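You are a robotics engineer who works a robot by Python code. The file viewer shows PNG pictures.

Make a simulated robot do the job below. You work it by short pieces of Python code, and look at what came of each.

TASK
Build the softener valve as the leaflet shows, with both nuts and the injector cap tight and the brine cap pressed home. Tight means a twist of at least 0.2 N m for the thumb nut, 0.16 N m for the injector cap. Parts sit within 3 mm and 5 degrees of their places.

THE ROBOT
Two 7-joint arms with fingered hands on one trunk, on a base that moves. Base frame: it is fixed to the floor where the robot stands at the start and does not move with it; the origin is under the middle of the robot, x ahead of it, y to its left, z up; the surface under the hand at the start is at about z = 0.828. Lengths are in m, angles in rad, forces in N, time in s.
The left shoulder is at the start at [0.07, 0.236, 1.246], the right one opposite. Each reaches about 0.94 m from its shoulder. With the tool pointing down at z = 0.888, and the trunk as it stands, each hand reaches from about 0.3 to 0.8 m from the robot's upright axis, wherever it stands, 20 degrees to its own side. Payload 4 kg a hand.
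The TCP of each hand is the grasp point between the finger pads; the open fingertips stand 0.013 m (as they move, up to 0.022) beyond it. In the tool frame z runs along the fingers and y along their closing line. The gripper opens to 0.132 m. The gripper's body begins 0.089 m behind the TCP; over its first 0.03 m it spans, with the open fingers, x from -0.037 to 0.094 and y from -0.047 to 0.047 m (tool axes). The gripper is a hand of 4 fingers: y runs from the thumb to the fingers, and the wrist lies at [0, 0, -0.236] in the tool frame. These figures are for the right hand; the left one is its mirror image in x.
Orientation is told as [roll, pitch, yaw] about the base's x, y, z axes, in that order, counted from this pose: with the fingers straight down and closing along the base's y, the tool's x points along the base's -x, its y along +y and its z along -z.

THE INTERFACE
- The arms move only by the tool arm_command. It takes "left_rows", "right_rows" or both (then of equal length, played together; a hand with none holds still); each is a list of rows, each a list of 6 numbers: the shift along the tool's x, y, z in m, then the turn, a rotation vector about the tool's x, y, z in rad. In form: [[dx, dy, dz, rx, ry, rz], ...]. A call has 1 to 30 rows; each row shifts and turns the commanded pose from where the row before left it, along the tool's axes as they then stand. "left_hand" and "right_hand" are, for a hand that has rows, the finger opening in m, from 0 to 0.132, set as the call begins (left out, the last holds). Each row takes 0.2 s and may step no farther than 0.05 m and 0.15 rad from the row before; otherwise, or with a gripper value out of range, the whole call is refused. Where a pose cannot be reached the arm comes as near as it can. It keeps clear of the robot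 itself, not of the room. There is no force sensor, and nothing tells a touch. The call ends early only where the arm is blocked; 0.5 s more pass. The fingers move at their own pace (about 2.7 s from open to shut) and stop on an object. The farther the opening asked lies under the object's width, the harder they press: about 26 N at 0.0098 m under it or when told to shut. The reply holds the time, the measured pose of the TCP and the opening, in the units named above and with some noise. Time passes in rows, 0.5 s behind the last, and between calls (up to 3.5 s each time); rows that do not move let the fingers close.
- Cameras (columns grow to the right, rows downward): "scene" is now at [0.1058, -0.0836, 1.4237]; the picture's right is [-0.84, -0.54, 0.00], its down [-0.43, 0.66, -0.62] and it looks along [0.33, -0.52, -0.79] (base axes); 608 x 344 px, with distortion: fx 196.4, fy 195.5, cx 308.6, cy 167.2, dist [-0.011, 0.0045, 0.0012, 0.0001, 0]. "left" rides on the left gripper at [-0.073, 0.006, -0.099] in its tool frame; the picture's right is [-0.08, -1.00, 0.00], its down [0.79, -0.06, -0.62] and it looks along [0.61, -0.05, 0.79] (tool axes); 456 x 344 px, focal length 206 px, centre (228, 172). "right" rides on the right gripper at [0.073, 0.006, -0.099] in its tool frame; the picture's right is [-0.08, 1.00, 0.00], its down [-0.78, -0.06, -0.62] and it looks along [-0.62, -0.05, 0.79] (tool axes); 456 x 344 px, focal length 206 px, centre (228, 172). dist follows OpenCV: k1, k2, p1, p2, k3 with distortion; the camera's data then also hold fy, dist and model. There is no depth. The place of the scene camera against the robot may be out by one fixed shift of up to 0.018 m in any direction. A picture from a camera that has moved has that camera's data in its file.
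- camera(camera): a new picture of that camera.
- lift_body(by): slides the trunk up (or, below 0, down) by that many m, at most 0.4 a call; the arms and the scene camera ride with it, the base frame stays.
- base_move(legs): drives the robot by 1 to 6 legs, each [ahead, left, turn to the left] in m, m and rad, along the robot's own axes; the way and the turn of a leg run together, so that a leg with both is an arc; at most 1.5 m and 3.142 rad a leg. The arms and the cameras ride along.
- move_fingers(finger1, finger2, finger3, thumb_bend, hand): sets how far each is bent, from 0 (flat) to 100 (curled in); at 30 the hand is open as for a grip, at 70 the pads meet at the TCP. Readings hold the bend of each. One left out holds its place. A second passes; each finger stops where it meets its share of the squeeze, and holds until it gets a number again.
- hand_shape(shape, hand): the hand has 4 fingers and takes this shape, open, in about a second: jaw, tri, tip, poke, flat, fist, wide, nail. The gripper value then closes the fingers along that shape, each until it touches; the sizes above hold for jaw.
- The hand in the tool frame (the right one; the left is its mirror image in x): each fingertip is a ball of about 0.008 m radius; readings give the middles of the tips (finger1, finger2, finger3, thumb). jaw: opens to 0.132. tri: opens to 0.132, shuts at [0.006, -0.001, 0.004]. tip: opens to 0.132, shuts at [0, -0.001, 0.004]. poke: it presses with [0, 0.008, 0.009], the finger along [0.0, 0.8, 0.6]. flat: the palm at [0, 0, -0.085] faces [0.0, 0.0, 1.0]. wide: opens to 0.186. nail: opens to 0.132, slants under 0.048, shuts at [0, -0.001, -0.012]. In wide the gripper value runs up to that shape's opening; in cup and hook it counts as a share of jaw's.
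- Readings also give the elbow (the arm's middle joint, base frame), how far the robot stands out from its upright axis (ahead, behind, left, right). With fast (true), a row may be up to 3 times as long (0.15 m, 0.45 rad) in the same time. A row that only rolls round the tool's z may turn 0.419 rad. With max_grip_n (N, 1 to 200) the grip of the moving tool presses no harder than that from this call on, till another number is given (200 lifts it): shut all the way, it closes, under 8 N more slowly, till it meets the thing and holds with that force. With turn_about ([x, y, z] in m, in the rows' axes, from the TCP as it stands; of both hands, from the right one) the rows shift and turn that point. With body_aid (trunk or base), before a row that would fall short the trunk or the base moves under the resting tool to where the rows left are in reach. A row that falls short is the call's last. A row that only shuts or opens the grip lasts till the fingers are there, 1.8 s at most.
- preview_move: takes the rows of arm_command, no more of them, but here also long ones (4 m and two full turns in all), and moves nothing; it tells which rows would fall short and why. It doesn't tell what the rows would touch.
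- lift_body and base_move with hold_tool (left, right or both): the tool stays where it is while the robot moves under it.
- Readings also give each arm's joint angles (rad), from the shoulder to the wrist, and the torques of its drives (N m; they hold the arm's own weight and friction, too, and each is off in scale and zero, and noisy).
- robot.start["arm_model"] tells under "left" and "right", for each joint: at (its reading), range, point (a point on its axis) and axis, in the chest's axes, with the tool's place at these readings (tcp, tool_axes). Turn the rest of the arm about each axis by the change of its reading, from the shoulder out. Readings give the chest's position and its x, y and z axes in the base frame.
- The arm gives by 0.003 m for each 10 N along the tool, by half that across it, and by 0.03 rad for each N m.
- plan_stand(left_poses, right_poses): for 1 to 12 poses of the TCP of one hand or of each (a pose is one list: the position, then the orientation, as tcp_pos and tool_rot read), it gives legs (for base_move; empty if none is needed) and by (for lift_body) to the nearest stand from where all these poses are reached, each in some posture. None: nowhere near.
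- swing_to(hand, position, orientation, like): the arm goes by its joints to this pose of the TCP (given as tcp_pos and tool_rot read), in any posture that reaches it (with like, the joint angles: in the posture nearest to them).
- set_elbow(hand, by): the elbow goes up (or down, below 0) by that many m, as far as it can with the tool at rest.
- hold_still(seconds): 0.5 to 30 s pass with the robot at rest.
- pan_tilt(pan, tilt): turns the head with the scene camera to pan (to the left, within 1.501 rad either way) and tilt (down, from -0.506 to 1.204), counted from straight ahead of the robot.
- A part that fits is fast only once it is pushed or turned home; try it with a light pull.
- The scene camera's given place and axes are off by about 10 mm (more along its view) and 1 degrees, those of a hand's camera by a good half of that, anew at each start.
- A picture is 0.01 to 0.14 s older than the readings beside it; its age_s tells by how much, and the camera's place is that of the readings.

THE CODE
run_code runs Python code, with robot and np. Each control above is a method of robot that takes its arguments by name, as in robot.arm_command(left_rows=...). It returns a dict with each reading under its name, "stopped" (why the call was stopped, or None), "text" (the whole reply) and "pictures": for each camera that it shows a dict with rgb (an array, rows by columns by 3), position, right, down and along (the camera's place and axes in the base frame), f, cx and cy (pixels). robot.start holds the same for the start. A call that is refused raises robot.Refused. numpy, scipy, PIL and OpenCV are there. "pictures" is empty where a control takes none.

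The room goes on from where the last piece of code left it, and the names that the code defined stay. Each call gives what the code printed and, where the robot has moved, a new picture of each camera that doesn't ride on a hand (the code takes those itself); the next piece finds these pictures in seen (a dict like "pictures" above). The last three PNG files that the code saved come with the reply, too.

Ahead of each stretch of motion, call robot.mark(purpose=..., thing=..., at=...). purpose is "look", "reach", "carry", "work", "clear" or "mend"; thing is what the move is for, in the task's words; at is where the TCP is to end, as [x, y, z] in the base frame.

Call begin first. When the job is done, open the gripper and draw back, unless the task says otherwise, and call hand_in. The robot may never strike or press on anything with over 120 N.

Request:
begin()

```text
The code runs in /workdir/runs/start0.
t: 0.0
left_tcp_pos: [0.5567, -0.0667, 1.1869]
left_tool_rot: [0.003, 0.003, 0.001]
left_grip_width: 0.1318
left_shape: jaw
left_bend: [30.0, 30.0, 30.0, 30.0]
left_fingertips: [[-0.0237, 0.0739, 0.0053], [-0.0009, 0.0738, 0.0055], [0.0231, 0.0741, 0.0047], [-0.0002, -0.0761, 0.0027]]
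left_joint angles: [2.327, -0.239, -2.115, 0.991, -1.443, 0.997, -2.061]
left_joint torques: [20.64, 7.53, 4.17, -7.57, 0.11, -0.26, -0.01]
left_elbow: [0.3223, 0.1276, 1.4602]
right_tcp_pos: [0.3458, -0.4948, 1.2096]
right_tool_rot: [0.001, 0.001, 0.0]
right_grip_width: 0.132
right_shape: jaw
right_bend: [30.0, 30.0, 30.0, 30.0]
right_fingertips: [[0.0233, 0.0736, 0.0051], [-0.0002, 0.0738, 0.0052], [-0.0229, 0.0734, 0.0056], [0.0005, -0.0753, 0.0041]]
right_joint angles: [0.22, 2.384, -0.045, 1.929, -1.463, 0.817, 0.291]
right_joint torques: [5.5, 12.15, 6.43, -6.0, -0.05, 0.07, -0.12]
right_elbow: [0.0465, -0.4746, 1.4964]
trunk travel left (down, up): [-0.725, 0.215]
robot x, y, heading: [0.0028, 0.0003, 0.001]
stands out: [0.657, 0.288, 0.303, 0.581]
chest position: [0.0045, -0.0024, 1.2443]
chest axes: [[1.0, 0.0, -0.0027], [0.0, 1.0, 0.0021], [0.0027, -0.0021, 1.0]]
head pan, tilt: [-0.998, 0.904]
at 0 s; pictures: scene
```

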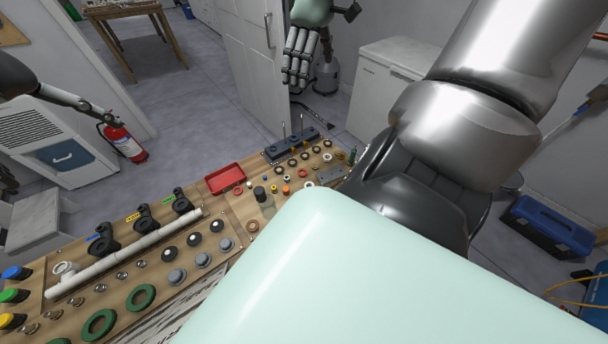

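```python
import json, cv2
from PIL import Image
print(robot.start.keys())
print(robot.start['text'])
print(robot.start['arm_model'])
def save(p,name,s=3):
    im=Image.fromarray(p['rgb']); im=im.resize((im.width*s,im.height*s),Image.LANCZOS); im.save(name)
for c in ['scene','left','right']:
    r=robot.camera(camera=c)
    p=r['pictures'][c]
    print(c,{k:v for k,v in p.items() if k!='rgb'})
    save(p,c+'0.png')
```

```text
dict_keys(['stopped', 'text', 't', 'left_tcp_pos', 'left_tool_rot', 'left_grip_width', 'left_shape', 'left_bend', 'left_fingertips', 'left_joint angles', 'left_joint torques', 'left_elbow', 'right_tcp_pos', 'right_tool_rot', 'right_grip_width', 'right_shape', 'right_bend', 'right_fingertips', 'right_joint angles', 'right_joint torques', 'right_elbow', 'trunk travel left (down, up)', 'robot x, y, heading', 'stands out', 'chest position', 'chest axes', 'head pan, tilt', 'pictures', 'arm_model'])
t: 0.0
left_tcp_pos: [0.5567, -0.0667, 1.1869]
left_tool_rot: [0.003, 0.003, 0.001]
left_grip_width: 0.1318
left_shape: jaw
left_bend: [30.0, 30.0, 30.0, 30.0]
left_fingertips: [[-0.0237, 0.0739, 0.0053], [-0.0009, 0.0738, 0.0055], [0.0231, 0.0741, 0.0047], [-0.0002, -0.0761, 0.0027]]
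left_joint angles: [2.327, -0.239, -2.115, 0.991, -1.443, 0.997, -2.061]
left_joint torques: [20.64, 7.53, 4.17, -7.57, 0.11, -0.26, -0.01]
left_elbow: [0.3223, 0.1276, 1.4602]
right_tcp_pos: [0.3458, -0.4948, 1.2096]
right_tool_rot: [0.001, 0.001, 0.0]
right_grip_width: 0.132
right_shape: jaw
right_bend: [30.0, 30.0, 30.0, 30.0]
right_fingertips: [[0.0233, 0.0736, 0.0051], [-0.0002, 0.0738, 0.0052], [-0.0229, 0.0734, 0.0056], [0.0005, -0.0753, 0.0041]]
right_joint angles: [0.22, 2.384, -0.045, 1.929, -1.463, 0.817, 0.291]
right_joint torques: [5.5, 12.15, 6.43, -6.0, -0.05, 0.07, -0.12]
right_elbow: [0.0465, -0.4746, 1.4964]
trunk travel left (down, up): [-0.725, 0.215]
robot x, y, heading: [0.0028, 0.0003, 0.001]
stands out: [0.657, 0.288, 0.303, 0.581]
chest position: [0.0045, -0.0024, 1.2443]
chest axes: [[1.0, 0.0, -0.0027], [0.0, 1.0, 0.0021], [0.0027, -0.0021, 1.0]]
head pan, tilt: [-0.998, 0.904]
{'left': {'at': [2.326, -0.23841, -2.11604, 0.99187, -1.44374, 0.99606, -2.06193], 'range': [[-1.15192, 2.96706], [-0.40143, 2.56563], [-2.56563, 2.56563], [0.03491, 2.51327], [-1.46608, 1.46608], [-2.00713, 2.00713], [-3.00197, 3.00197]], 'point': [[0.0666, 0.1649, 0.0001], [0.0666, 0.2381, 0.0], [0.1402, 0.2137, 0.0696], [0.3184, 0.1305, 0.216], [0.4907, -0.0925, 0.2244], [0.549, -0.0615, 0.1819], [0.5492, -0.0617, 0.1269]], 'axis': [[0.0, -1.0, 0.0021], [-0.6874, 0.0015, 0.7263], [-0.7057, 0.2347, -0.6685], [0.6767, 0.5029, -0.5378], [-0.4759, -0.2586, -0.8406], [-0.4715, 0.8819, -0.0043], [-0.0041, 0.0027, 1.0]], 'slides': [False, False, False, False, False, False, False], 'tcp': [0.5499, -0.0622, -0.0545], 'tool_axes': [[-1.0, 0.0001, -0.0041], [0.0001, 1.0, -0.0027], [0.0041, -0.0027, -1.0]]}, 'right': {'at': [0.22061, 2.38447, -0.04503, 1.92911, -1.46293, 0.81699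, 0.29112], 'range': [[-1.15192, 2.96706], [-0.40143, 2.56563], [-2.56563, 2.56563], [0.03491, 2.51327], [-1.46608, 1.46608], [-2.00713, 2.00713], [-3.00197, 3.00197]], 'point': [[0.0666, -0.1596, 0.0008], [0.0666, -0.2329, 0.001], [0.0499, -0.3043, 0.075], [0.0415, -0.4719, 0.2537], [0.3208, -0.4336, 0.257], [0.3375, -0.4886, 0.2036], [0.3377, -0.4888, 0.1486]], 'axis': [[0.0, -1.0, 0.0021], [-0.9752, -0.0005, -0.2215], [-0.161, -0.6853, 0.7103], [-0.108, 0.7275, 0.6775], [0.1932, -0.6531, 0.7322], [0.9579, 0.2871, 0.0033], [0.0045, -0.0033, -1.0]], 'slides': [False, False, False, False, False, False, False], 'tcp': [0.3385, -0.4894, -0.0328], 'tool_axes': [[-1.0, 0.0, -0.0045], [0.0, 1.0, -0.0033], [0.0045, -0.0033, -1.0]]}}
scene {'position': array([ 0.1058, -0.0836,  1.4237]), 'right': array([-0.8406, -0.5417,  0.0011]), 'down': array([-0.4271,  0.6615, -0.6165]), 'along': array([ 0.3332, -0.5187, -0.7873]), 'f': 196.4, 'cx': 308.6, 'cy': 167.2, 'fy': 195.5, 'dist': array([-0.011 ,  0.0045,  0.0012,  0.0001,  0.    ]), 'model': 'radial', 'age_s': 0.138}
left {'position': array([ 0.6303, -0.0613,  1.2855]), 'right': array([ 0.0763, -0.9971, -0.0011]), 'down': array([-0.7843, -0.0606,  0.6175]), 'along': array([-0.6157, -0.0462, -0.7866]), 'f': 206.4, 'cx': 228.0, 'cy': 172.0, 'age_s': 0.12}
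right {'position': array([ 0.2722, -0.4889,  1.3072]), 'right': array([7.830e-02, 9.969e-01, 9.000e-04]), 'down': array([ 0.7854, -0.0623,  0.6158]), 'along': array([ 0.6139, -0.0475, -0.7879]), 'f': 206.4, 'cx': 228.0, 'cy': 172.0, 'age_s': 0.123}
at 0 s; pictures: scene0.png, left0.png, right0.png
```

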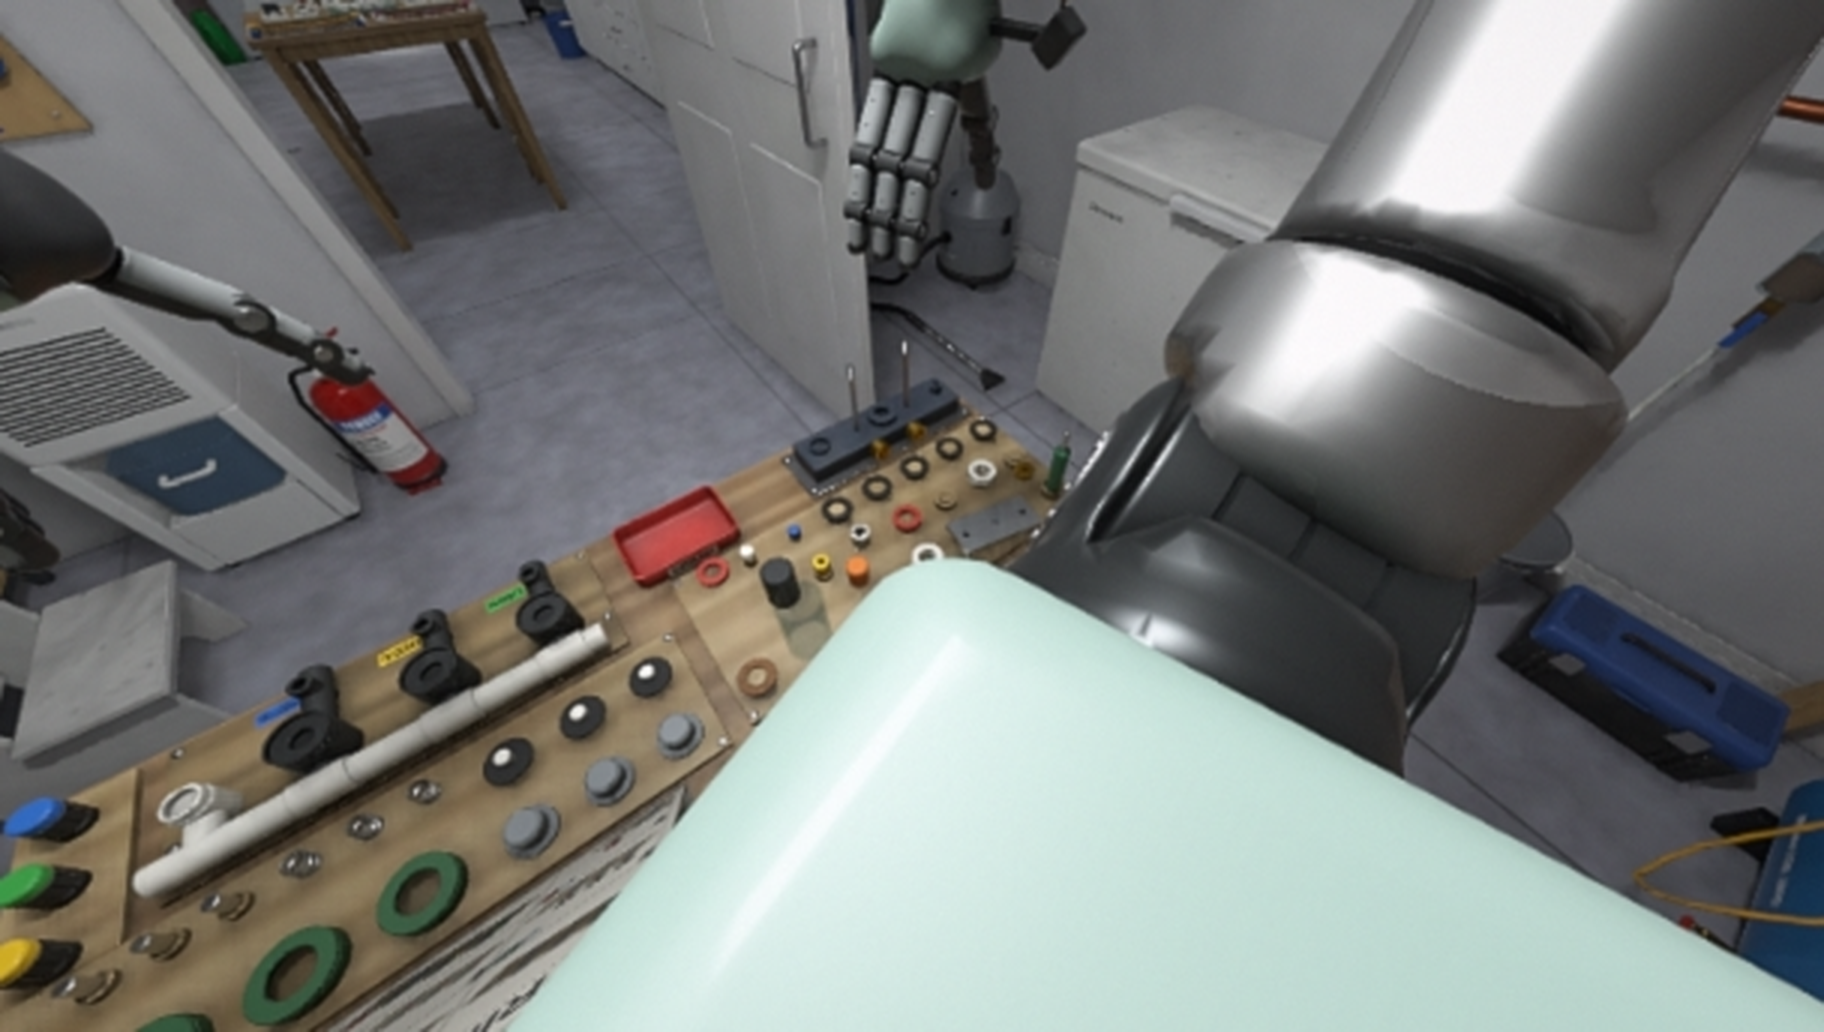

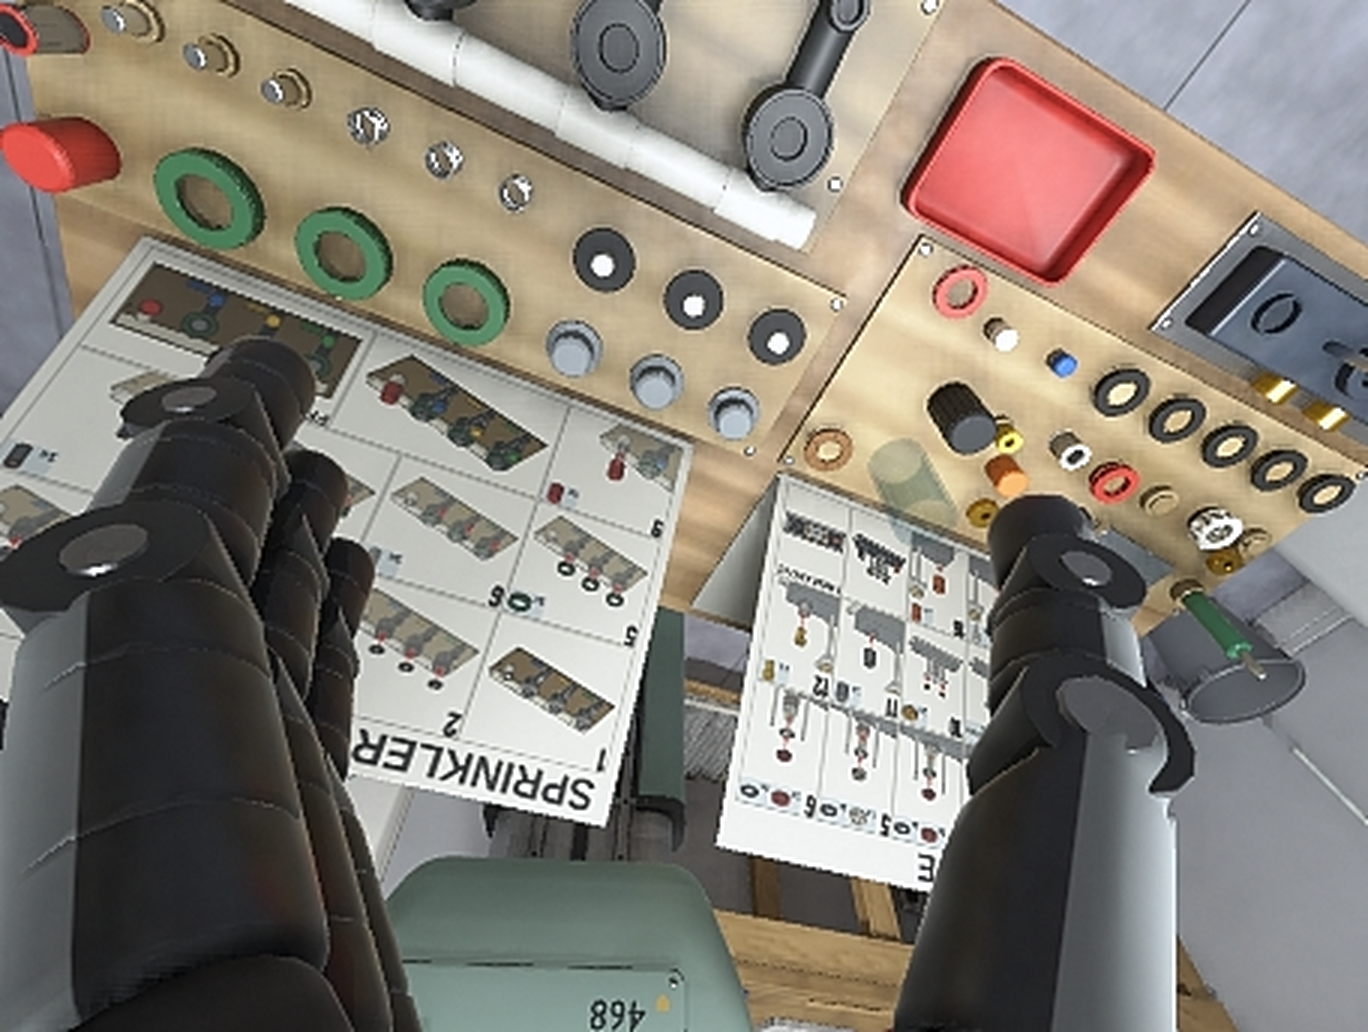

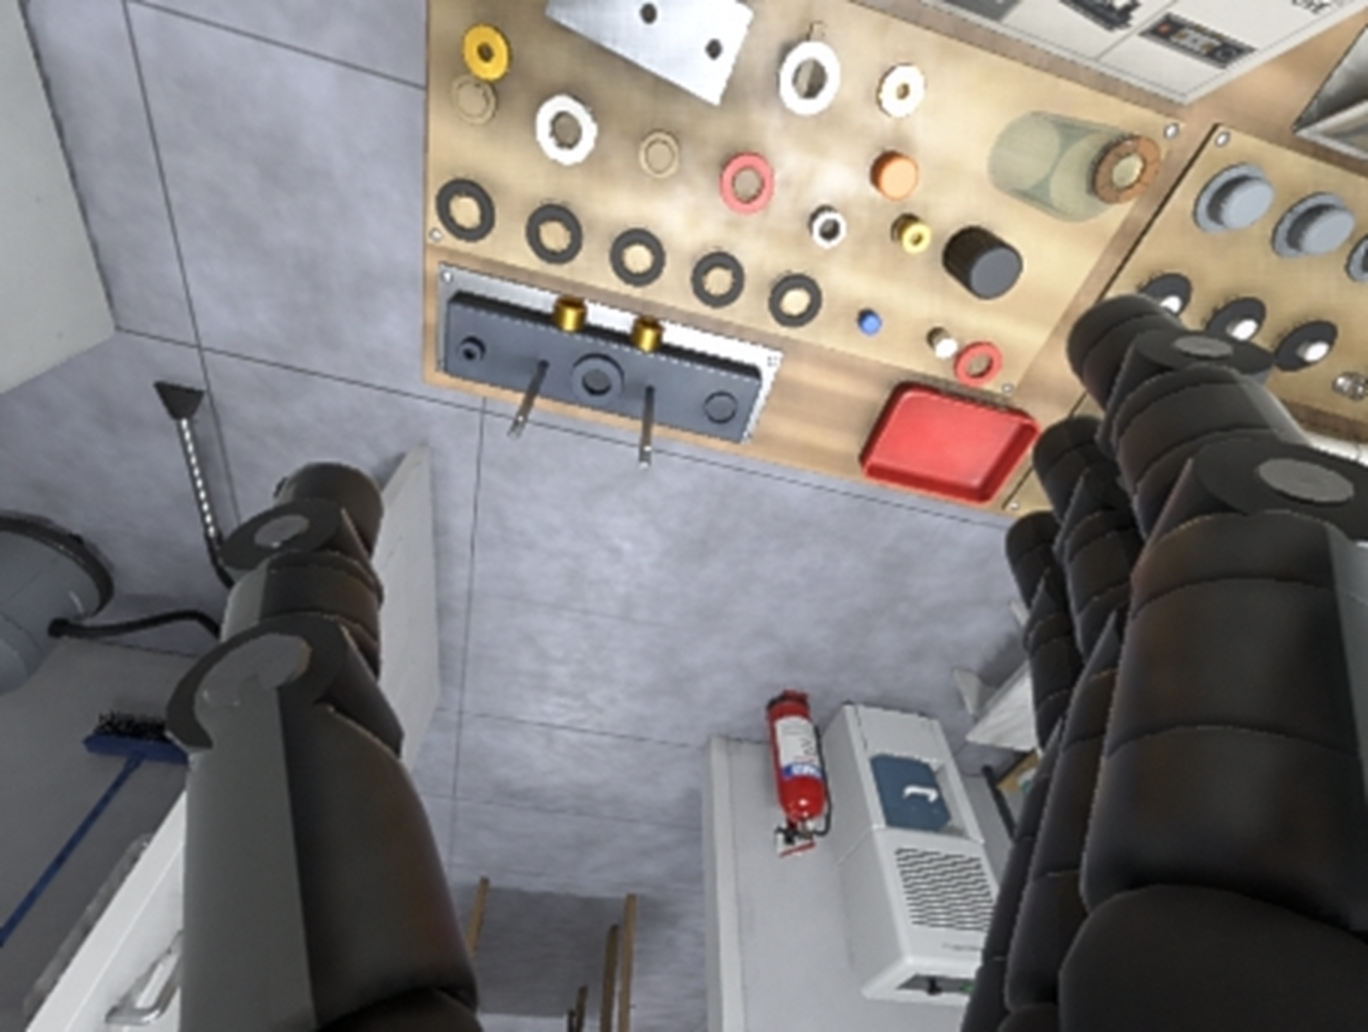

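```python
from scipy.spatial.transform import Rotation as Rot
P0={c:robot.camera(camera=c)['pictures'][c] for c in ['scene','left','right']}
def proj(p,X):
    X=np.asarray(X,float); d=X-p['position']
    x=d@p['right']; y=d@p['down']; z=d@p['along']
    x=x/z; y=y/z
    if 'dist' in p and p['dist'] is not None:
        k1,k2,p1,p2,k3=p['dist']; r2=x*x+y*y
        s=1+k1*r2+k2*r2**2+k3*r2**3
        x,y=x*s+2*p1*x*y+p2*(r2+2*x*x), y*s+p1*(r2+2*y*y)+2*p2*x*y
    return np.stack([p['cx']+p['f']*x,p['cy']+p.get('fy',p['f'])*y],-1)
def ray(p,u,v):
    x=(u-p['cx'])/p['f']; y=(v-p['cy'])/p.get('fy',p['f'])
    if 'dist' in p and p['dist'] is not None:
        K=np.eye(3); q=cv2.undistortPoints(np.array([[[x,y]]],float),K,np.array(p['dist'],float))[0,0]; x,y=q
    d=p['along']+x*p['right']+y*p['down']
    return d/np.linalg.norm(d)
def hit(p,u,v,z):
    d=ray(p,u,v); return p['position']+d*(z-p['position'][2])/d[2]
def tri(obs):
    A=np.zeros((3,3));b=np.zeros(3)
    for p,u,v in obs:
        d=ray(p,u,v);M=np.eye(3)-np.outer(d,d);A+=M;b+=M@p['position']
    X=np.linalg.solve(A,b)
    return X,[np.round(proj(p,X)-[u,v],1) for p,u,v in obs]
def ortho(p,z,x0,x1,y0,y1,res=0.0005,grid=0.05):
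    # up = +x, left = +y
    xs=np.arange(x1,x0,-res); ys=np.arange(y1,y0,-res)
    X=np.stack(list(np.meshgrid(xs,ys,indexing='ij'))+[np.full((len(xs),len(ys)),z)],-1)
    uv=proj(p,X).astype(np.float32)
    im=cv2.remap(p['rgb'],uv[...,0],uv[...,1],cv2.INTER_CUBIC)
    im[((X-p['position'])@p['along'])<=0]=0
    im=np.ascontiguousarray(im)
    if grid:
        for x in np.arange(np.ceil(x0/grid)*grid,x1,grid):
            r=int(round((x1-x)/res)); cv2.line(im,(0,r),(12,r),(255,255,0),1); cv2.putText(im,'%.3f'%x,(14,r+4),0,0.4,(255,255,0),1)
            for y in np.arange(np.ceil(y0/grid)*grid,y1,grid):
                c=int(round((y1-y)/res)); cv2.drawMarker(im,(c,r),(0,255,255),cv2.MARKER_CROSS,5,1)
        for y in np.arange(np.ceil(y0/grid)*grid,y1,grid):
            c=int(round((y1-y)/res)); cv2.line(im,(c,0),(c,12),(255,255,0),1); cv2.putText(im,'%.3f'%y,(c-20,24),0,0.4,(255,255,0),1)
    return im
for c in P0:
    Image.fromarray(ortho(P0[c],0.828,0.05,0.75,-0.75,0.3,0.0008)).save(c+'_o.png')
```

```text
at 0 s; pictures: scene_o.png, left_o.png, right_o.png
```

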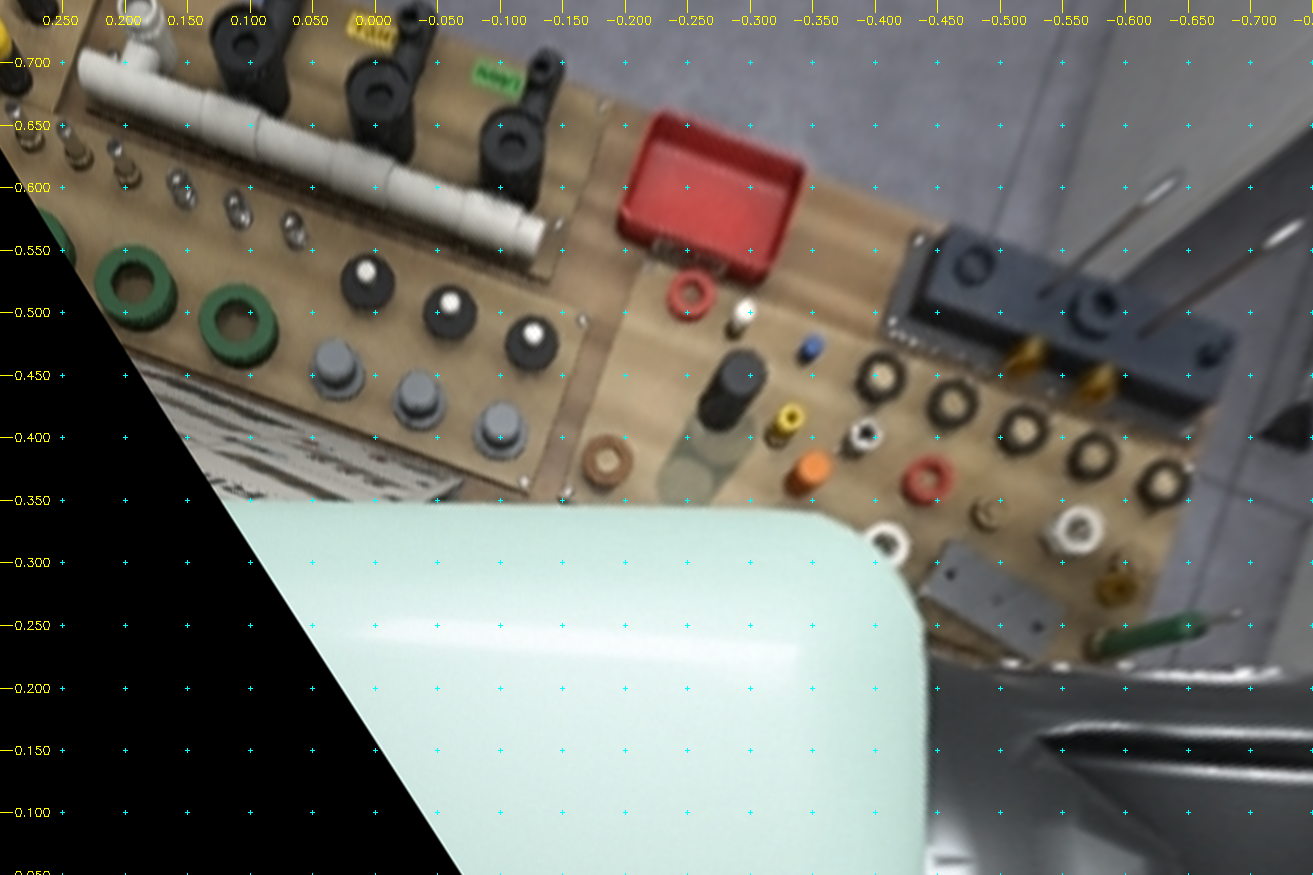

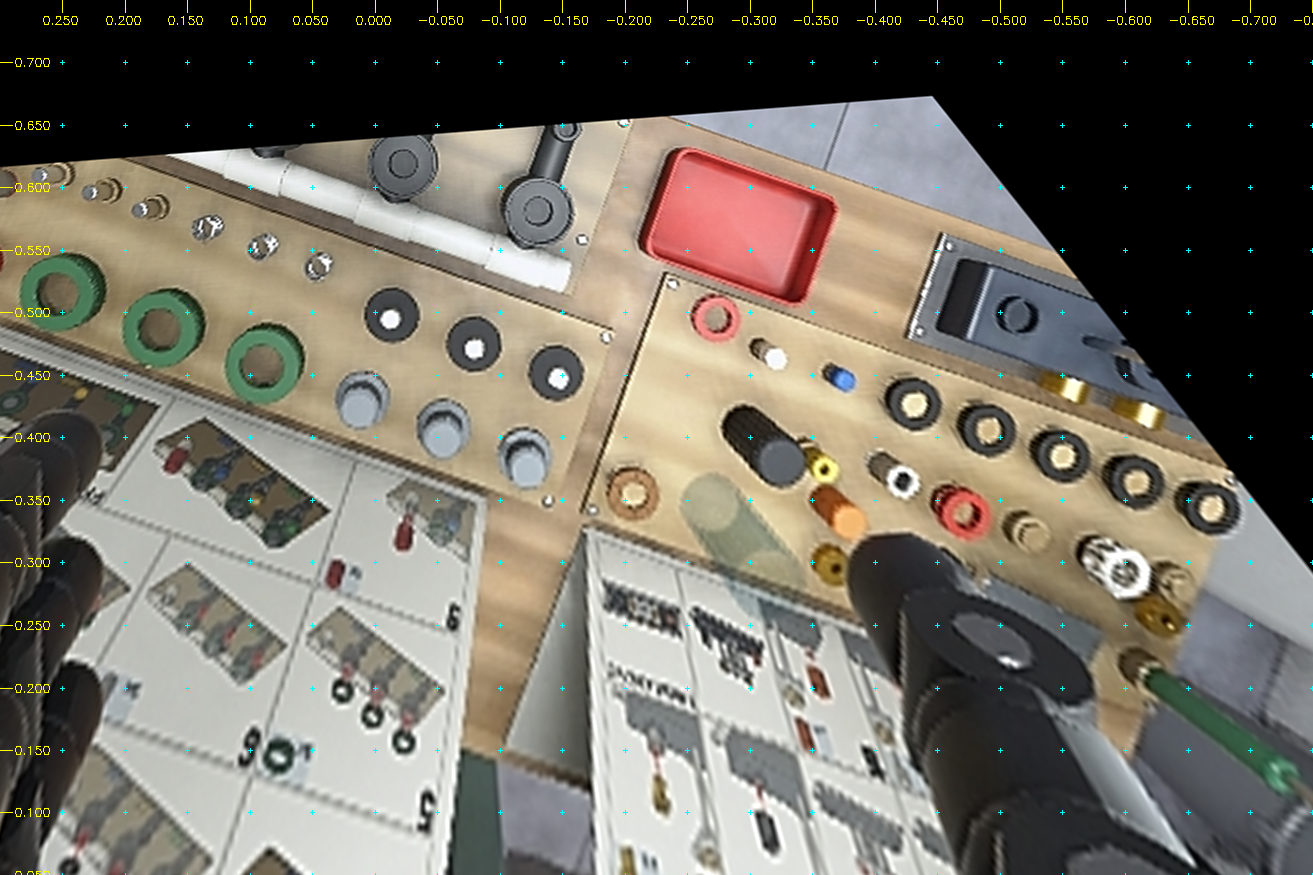

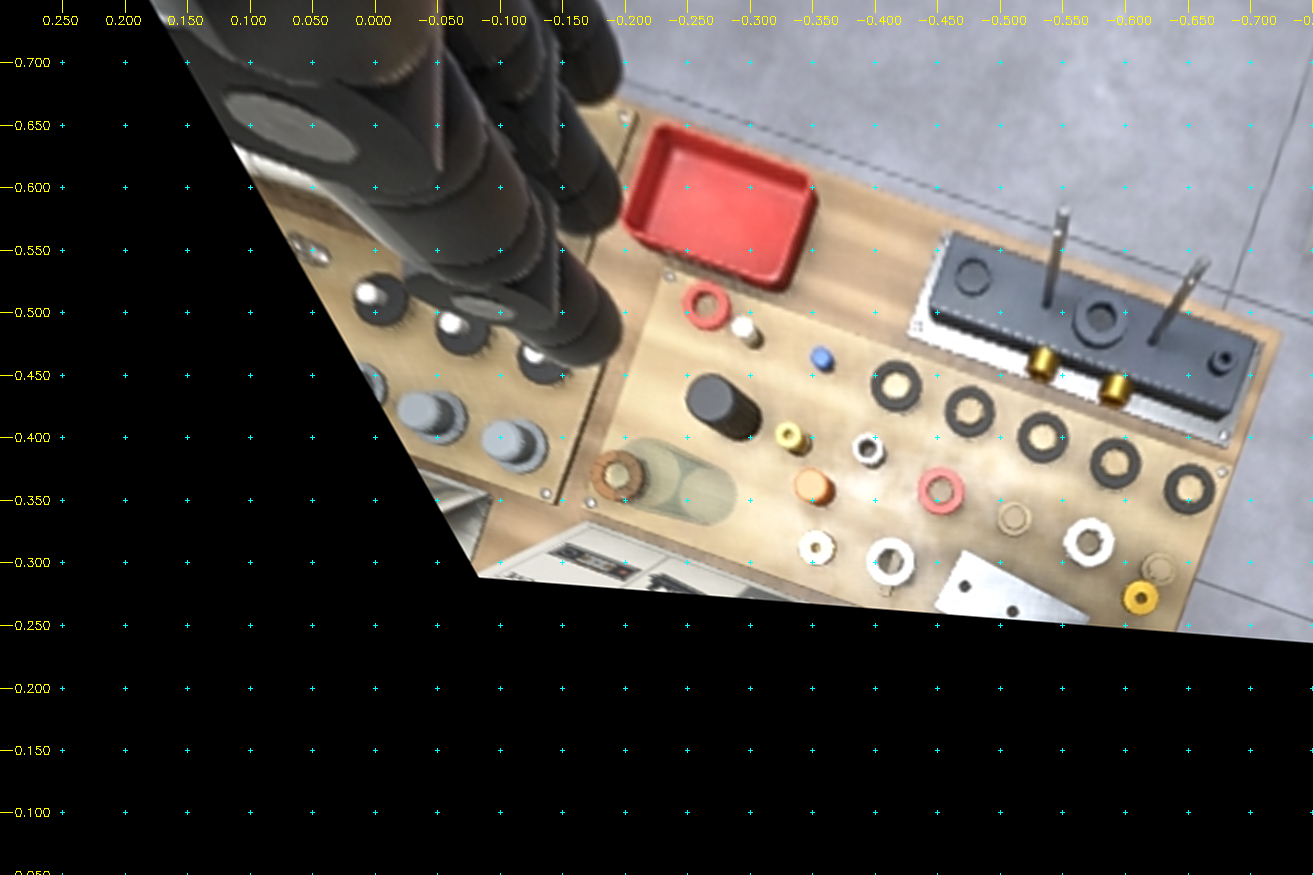

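```python
pl=P0['left'];pr=P0['right'];ps=P0['scene']
# matches
M={'leaf_bl':[(pl,783/3,478/3),(pr,1185/3,101/3)],
'screw1':[(pl,925/3,248/3),(pr,1008/3,388/3)],
'screw2':[(pl,790/3,461/3),(pr,1172/3,130/3)],
'screw3':[(pl,1360/3,476/3),(pr,436/3,235/3)],
'plate1':[(pl,1168/3,324/3),(pr,772/3,359/3)],
'blue':[(pl,1064/3,365/3),(pr,870/3,323/3)],
'orange':[(pl,1012/3,481/3),(pr,896/3,178/3)],
'black':[(pl,971/3,431/3),(pr,993/3,270/3)],
'port':[(pl,1277/3,314/3),(pr,720/3,407/3)],
}
for k,o in M.items(): print(k,tri(o))
def planeview(p,O,U,V,w,h,res=0.0004):
    a=np.arange(0,w,res);b=np.arange(0,h,res)
    X=O+a[None,:,None]*U+b[:,None,None]*V
    uv=proj(p,X).astype(np.float32)
    return cv2.remap(p['rgb'],uv[...,0],uv[...,1],cv2.INTER_CUBIC)
U=np.array([0.33,0.944,0]);W=np.array([0.944,-0.33,0])
TL=np.array([0.189,-0.119,1.089])-U*0.45
V=np.array([0.325,-0.168,0.828])-np.array([0.189,-0.119,1.089]);V/=np.linalg.norm(V)
Image.fromarray(planeview(pl,TL-V*0.02,U,V,0.47,0.34)).save('leaf.png')
```

```text
leaf_bl (array([ 0.32986641, -0.17256736,  0.8361745 ]), [array([ 0.6, -0.7]), array([ 1.4, -1.1])])
screw1 (array([ 0.52572642, -0.23658714,  0.83461136]), [array([ 0.5, -0.4]), array([ 0.4, -0.4])])
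screw2 (array([ 0.34636225, -0.17500428,  0.83550584]), [array([ 0.3, -0.3]), array([ 0.7, -0.5])])
screw3 (array([ 0.37081346, -0.67189688,  0.83911479]), [array([ 0.4, -0.1]), array([ 0.1, -0.3])])
plate1 (array([ 0.48587844, -0.43372317,  0.83361709]), [array([ 0., -0.]), array([ 0., -0.])])
blue (array([ 0.45515382, -0.36141169,  0.8489328 ]), [array([ 0.4, -0.3]), array([ 0.3, -0.3])])
orange (array([ 0.35594094, -0.35769723,  0.85955871]), [array([ 0.3, -0.2]), array([ 0.4, -0.5])])
black (array([ 0.412137  , -0.29299345,  0.88218309]), [array([ 0.2, -0.2]), array([ 0.3, -0.3])])
port (array([ 0.50866029, -0.47821623,  0.8654949 ]), [array([ 0.2, -0.1]), array([ 0.1, -0.1])])
at 0 s; pictures: leaf.png
```

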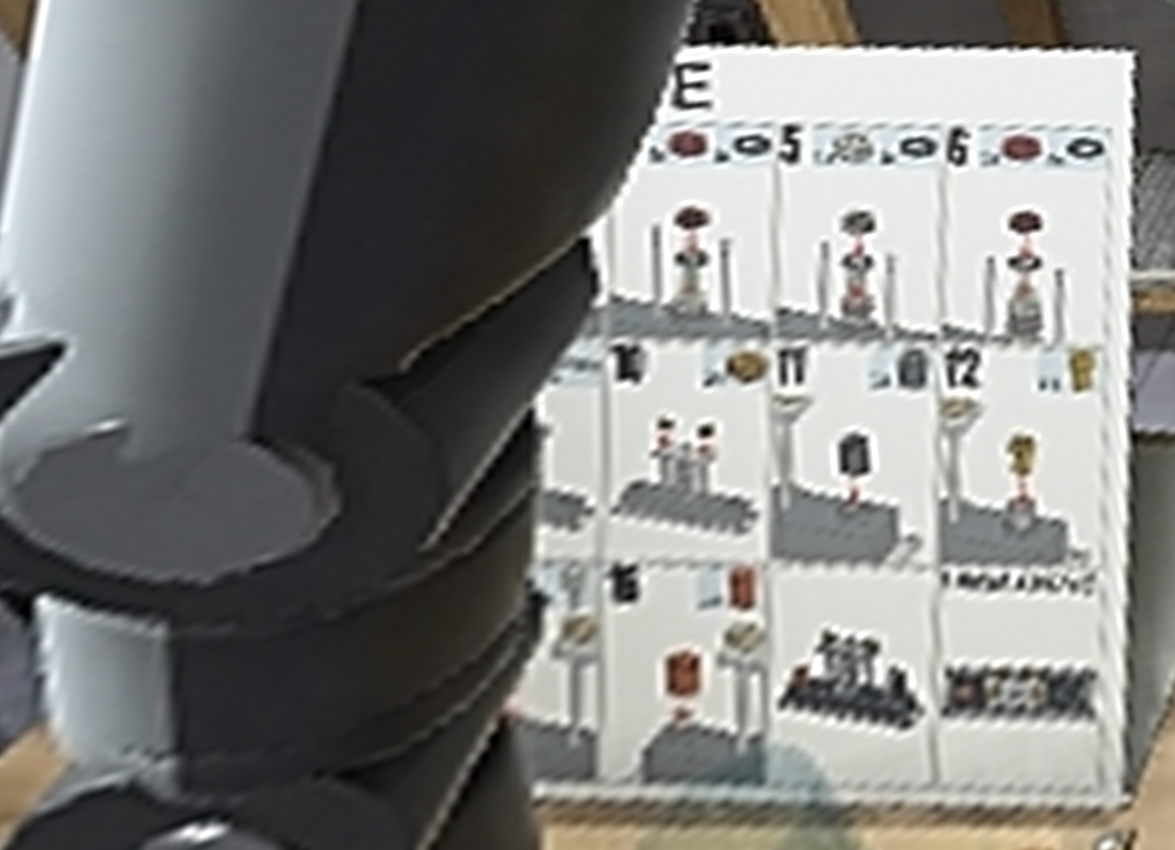

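```python
import time
r=robot.camera(camera='right'); print(r.keys()); print(r['text'])
R0=np.diag([-1.,1,-1])
def rpy2R(rpy): return Rot.from_euler('xyz',rpy).as_matrix()@R0
def R2rpy(R): return Rot.from_matrix(R@R0.T).as_euler('xyz')
def Ryaw(deg): return rpy2R([0,0,np.radians(deg)])
AM=robot.start['arm_model']
def fk(h,q,full=False):
    m=AM[h];T=np.eye(4);pts=[]
    for i in range(7):
        a=np.array(m['axis'][i]);a=a/np.linalg.norm(a);p=np.array(m['point'][i])
        pts.append(T[:3,:3]@p+T[:3,3])
        Ri=Rot.from_rotvec(a*(q[i]-m['at'][i])).as_matrix();Ti=np.eye(4);Ti[:3,:3]=Ri;Ti[:3,3]=p-Ri@p
        T=T@Ti
    pos=T[:3,:3]@np.array(m['tcp'])+T[:3,3];R=T[:3,:3]@np.array(m['tool_axes']).T
    return (pos,R,pts) if full else (pos,R)
print(fk('right',robot.start['right_joint angles']))
try:
    r=robot.preview_move(right_rows=[[0,0,0.05,0,0,-2.8]]); print(r['text'])
    r=robot.preview_move(right_rows=[[0,0,0.05,0,0,2.6]]); print(r['text'])
except Exception as e: print(e)
print([x for x in dir(robot) if not x.startswith('_')])
```

```text
dict_keys(['stopped', 'text', 'taken', 'pictures'])
taken
(array([ 0.33851667, -0.4893722 , -0.03305317]), array([[-1.00000235e+00, -1.19939470e-04,  3.94173376e-03],
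       [-1.16279347e-04,  1.00000141e+00, -2.83856679e-03],
       [-3.94139809e-03, -2.83903285e-03, -1.00000377e+00]]))
every row is in reach
right fingertips at the last pose, as now bent (base frame): [[0.341, -0.571, 1.155], [0.319, -0.563, 1.155], [0.297, -0.555, 1.155], [0.369, -0.423, 1.156]]
every row is in reach
right fingertips at the last pose, as now bent (base frame): [[0.402, -0.545, 1.155], [0.382, -0.557, 1.155], [0.362, -0.569, 1.155], [0.305, -0.429, 1.156]]
['Refused', 'start']
at 0 s; pictures: scene
```

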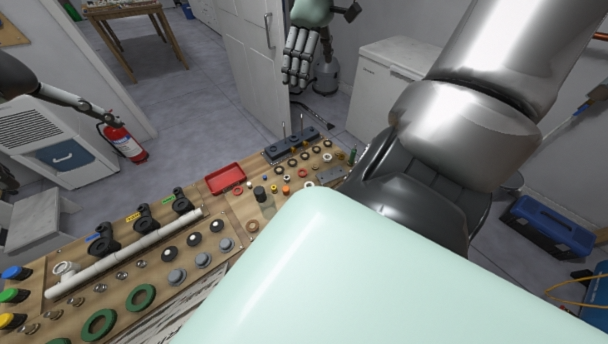

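```python
from scipy.spatial.transform import Slerp
np.set_printoptions(precision=4,suppress=True,linewidth=160)
Z=np.array([0,0,1.])
CMD={'right':[np.array(robot.start['right_tcp_pos']),rpy2R(robot.start['right_tool_rot'])],
     'left':[np.array(robot.start['left_tcp_pos']),rpy2R(robot.start['left_tool_rot'])]}
LAST=robot.start; LOG=[]
def dense(start,wps,blend=0.03):
    # wps: list of (pos,R); polyline, corners rounded
    pts=[start]+list(wps); P=[];Q=[]
    segs=[]
    for (a,Ra),(b,Rb) in zip(pts[:-1],pts[1:]):
        rv=Rot.from_matrix(Ra.T@Rb).as_rotvec(); segs.append((np.array(a,float),np.array(b,float),Ra,rv))
    N=200
    for i,(a,b,Ra,rv) in enumerate(segs):
        t=np.linspace(0,1,N+1)[(0 if i==0 else 1):]
        P.append(a+(b-a)*t[:,None]); Q.append((Rot.from_matrix(Ra)*Rot.from_rotvec(rv*t[:,None])).as_matrix())
    P=np.concatenate(P);Q=np.concatenate(Q)
    for i in range(1,len(segs)):
        a,b,_,_=segs[i-1];_,c,_,_=segs[i]
        l1=np.linalg.norm(b-a);l2=np.linalg.norm(c-b)
        if l1<1e-4 or l2<1e-4 or blend<=0: continue
        n1=int(N*min(0.45,blend/l1));n2=int(N*min(0.45,blend/l2))
        if n1<1 or n2<1: continue
        k=i*N;A=P[k-n1].copy();C=P[k+n2].copy()
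        t=np.concatenate([np.linspace(0,.5,n1+1),np.linspace(.5,1,n2+1)[1:]])[:,None]
        P[k-n1:k+n2+1]=(1-t)**2*A+2*t*(1-t)*b+t*t*C
    return P,Q
def mkrows(start,wps,v=0.04,w=0.14,blend=0.03,n=None,ease=True):
    P,Q=dense(start,wps,blend)
    dp=np.linalg.norm(np.diff(P,axis=0),axis=1); RQ=Rot.from_matrix(Q); da=(RQ[:-1].inv()*RQ[1:]).magnitude()
    s=np.concatenate([[0],np.cumsum(np.maximum(dp/v,da/w)+1e-9)]);S=s[-1]
    if ease and S>1.0:
        m=max(int(np.ceil(S+1.0)),n or 0); wt=np.ones(m); wt[0]=0.6;wt[-1]=0.4
    else:
        m=max(int(np.ceil(S)),1,n or 0); wt=np.ones(m)
    ss=np.cumsum(wt)/wt.sum()*S
    PP=np.stack([np.interp(ss,s,P[:,k]) for k in range(3)],1); QQ=Slerp(s,RQ)(np.minimum(ss,S)).as_matrix()
    return poses2rows(start,list(zip(PP,QQ))),list(zip(PP,QQ))
def poses2rows(start,poses):
    p,R=start;rows=[]
    for p2,R2 in poses:
        rows.append([float(x) for x in list(R.T@(p2-p))+list(Rot.from_matrix(R.T@R2).as_rotvec())]);p,R=p2,R2
    return rows
def meas(h='right',r=None):
    r=r or LAST; return np.array(r[h+'_tcp_pos']),rpy2R(r[h+'_tool_rot'])
def report(h='right'):
    p,R=meas(h);r=LAST
    print('t',r['t'],'stop',r['stopped'],'tcp',p,'rpy',np.round(np.degrees(r[h+'_tool_rot']),1),'err mm',np.round((p-CMD[h][0])*1e3,1),'rot err',np.round(np.degrees(Rot.from_matrix(R@CMD[h][1].T).as_rotvec()),2),'w',r[h+'_grip_width'])
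    print('   q',r[h+'_joint angles'],'tau',r[h+'_joint torques'],'elbow',r[h+'_elbow'],'bend',r[h+'_bend'])
def send(rows,poses,h='right',grip=None,quiet=False,**kw):
    global LAST
    i=0
    while i<len(rows):
        a={h+'_rows':rows[i:i+30]}
        if grip is not None and i==0: a[h+'_hand']=float(grip)
        r=robot.arm_command(**a,**kw); LAST=r
        j=min(i+30,len(rows))-1; CMD[h]=[poses[j][0].copy(),poses[j][1].copy()]
        LOG.append((h,CMD[h][0].copy(),CMD[h][1].copy(),{k:v for k,v in r.items() if k!='pictures'}))
        if r['stopped']:
            print('STOPPED',r['stopped']); print(r['text']); break
        i+=30
    if not quiet: report(h)
    return r
def go(wps,h='right',grip=None,v=0.04,w=0.14,blend=0.03,n=None,tail=0,ease=True,quiet=False,**kw):
    rows,poses=mkrows(CMD[h],wps,v,w,blend,n,ease)
    rows+= [[0.]*6]*tail; poses+=[poses[-1]]*tail
    return send(rows,poses,h,grip,quiet,**kw)
def prev(wps,h='right',**kw):
    rows,poses=mkrows(CMD[h],wps,v=0.12,w=0.3,**kw)
    r=robot.preview_move(**{h+'_rows':rows[:30]}); print(len(rows),r['text'])
PIC={}
def snap(name,c='right',s=3,show=True):
    p=robot.camera(camera=c)['pictures'][c]; p=dict(p); p['tcp']=meas(c) if c!='scene' else None; p['read']={k:v for k,v in LAST.items() if k not in('pictures','text','arm_model')}
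    PIC[name]=p
    if show: save(p,name+'.png',s)
    return p
nrm=np.cross(U,V);nrm*=np.sign(nrm[2]);print(nrm)
Cl=np.array([0.257,-0.1435,0.958])-0.21*U
def lookpose(du,d=0.22,tilt=20):
    t=np.radians(tilt); zt=-np.sin(t)*W-np.cos(t)*Z; xt=np.cos(t)*W-np.sin(t)*Z; zt/=np.linalg.norm(zt);xt/=np.linalg.norm(xt)
    R=np.stack([xt,np.cross(zt,xt),zt],1)
    cam=Cl+d*nrm+du*U
    return cam-R@np.array([0.073,0.006,-0.099]),R
LP=[lookpose(du) for du in(-0.105,0.105)]
for p,R in LP: print(p,np.degrees(R2rpy(R)))
mid=(np.array([0.33,-0.48,1.12]),Ryaw(90))
prev([mid,LP[0],LP[1]])
```

```text
[ 0.8258 -0.2887  0.4845]
[ 0.24   -0.4649  0.9965] [  0.     -20.     160.7316]
[ 0.3093 -0.2667  0.9965] [  0.     -20.     160.7316]
13 every row is in reach
right fingertips at the last pose, as now bent (base frame): [[0.302, -0.342, 0.983], [0.282, -0.335, 0.991], [0.261, -0.327, 0.999], [0.331, -0.194, 0.992]]
at 0 s; pictures: scene
```

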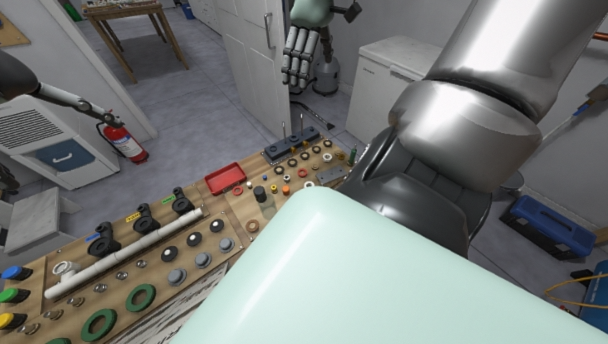

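```python
robot.mark(purpose='look',thing='softener valve leaflet',at=[float(x) for x in LP[0][0]])
go([mid,LP[0]])
p=snap('leafA')
Image.fromarray(planeview(p,TL-V*0.02,U,V,0.30,0.34,0.00025)).save('leafA_r.png')
```

```text
t 5.5 stop None tcp [ 0.2387 -0.4646  0.9958] rpy [  0.1 -20.1 160.7] err mm [-1.3  0.3 -0.7] rot err [-0.07  0.14  0.02] w 0.132
   q [0.014, 2.295, -0.443, 2.255, -1.04, 0.6, -2.272] tau [6.19, 13.76, 5.47, -2.83, -0.54, 0.18, -0.11] elbow [0.0939, -0.5049, 1.4686] bend [30.0, 30.0, 30.0, 30.0]
at 6 s; pictures: scene, leafA.png, leafA_r.png
```

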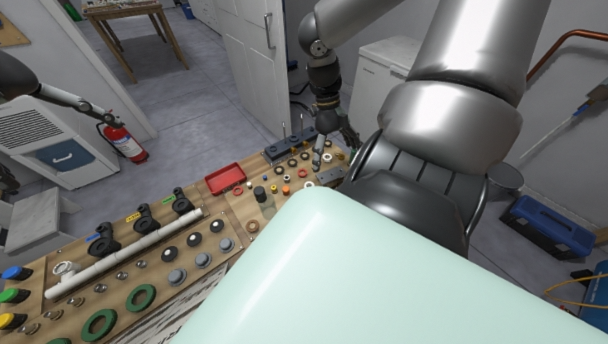

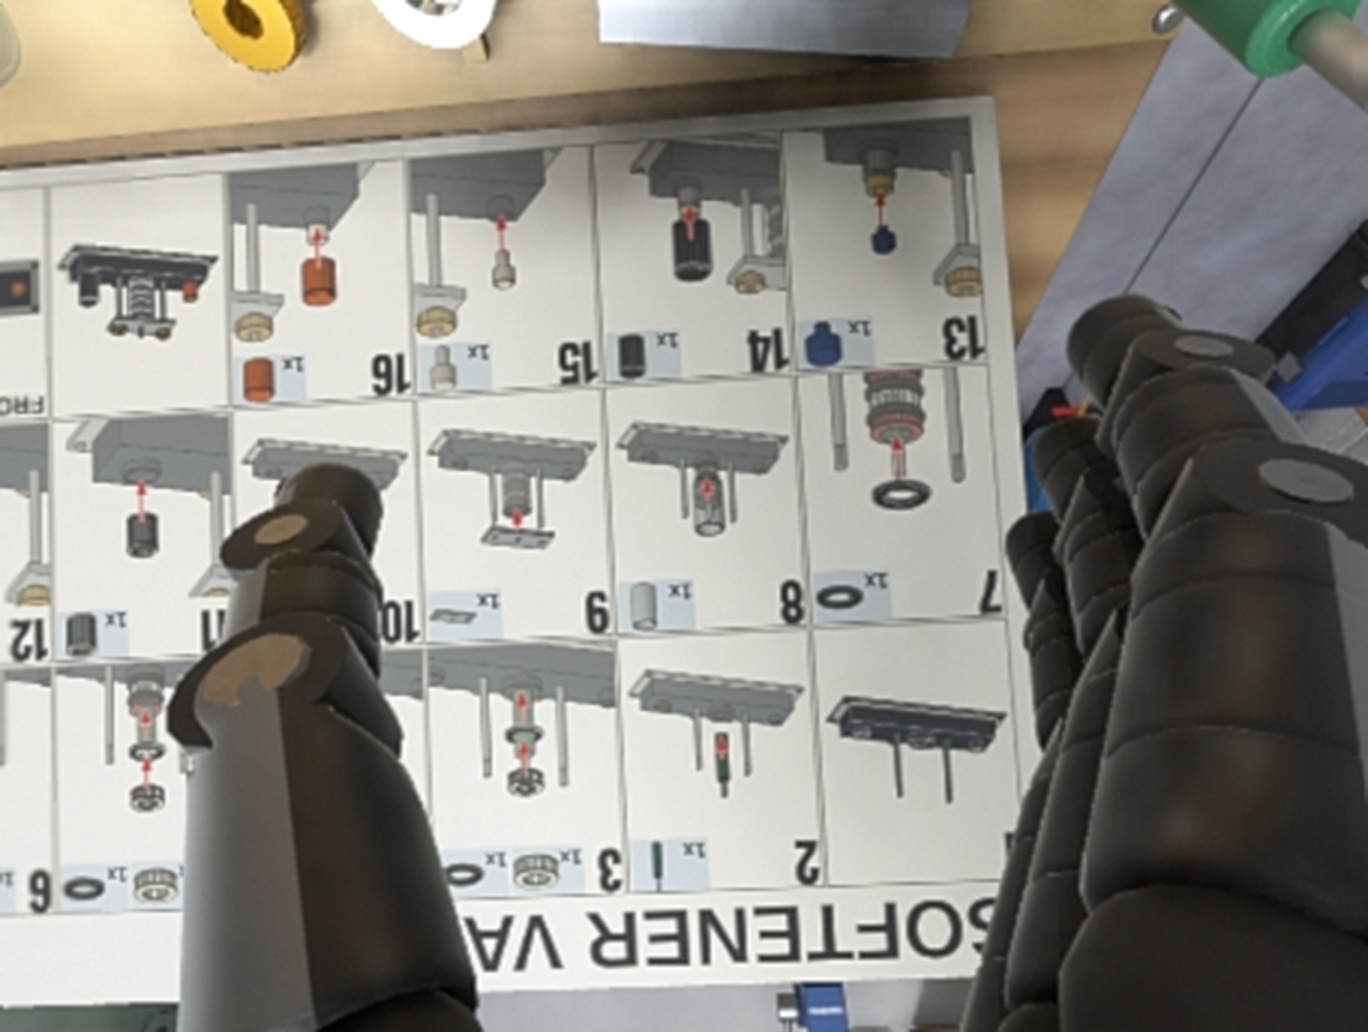

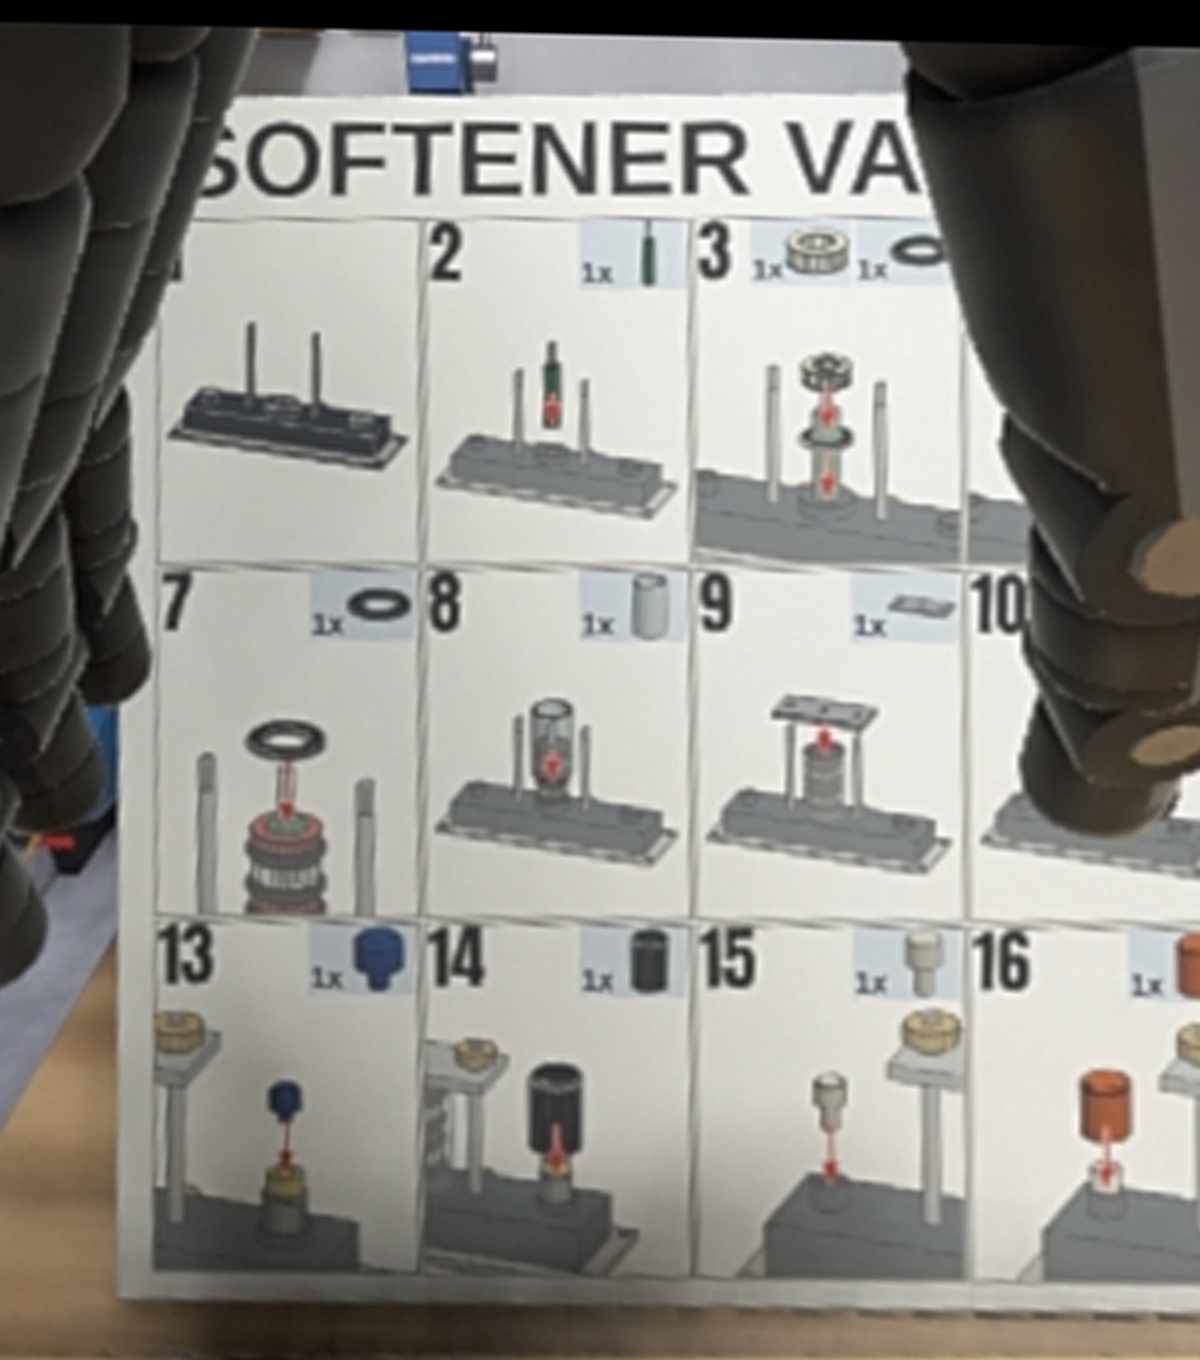

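```python
LPb=lookpose(-0.02)
robot.mark(purpose='look',thing='softener valve leaflet',at=[float(x) for x in LPb[0]])
go([LPb])
p=snap('leafB')
Image.fromarray(planeview(p,TL-V*0.02+0.15*U,U,V,0.32,0.34,0.00025)).save('leafB_r.png')
```

```text
t 6.8 stop None tcp [ 0.2656 -0.3835  0.9969] rpy [  0.2 -20.1 160.7] err mm [-2.4  1.2  0.4] rot err [-0.12  0.16  0.04] w 0.132
   q [-0.148, 2.26, -0.113, 2.36, -1.023, 0.606, -1.962] tau [7.84, 10.47, 5.73, -2.9, -0.24, 0.4, -0.11] elbow [0.1355, -0.5046, 1.4577] bend [30.0, 30.0, 30.0, 30.0]
at 7 s; pictures: scene, leafB.png, leafB_r.png
```

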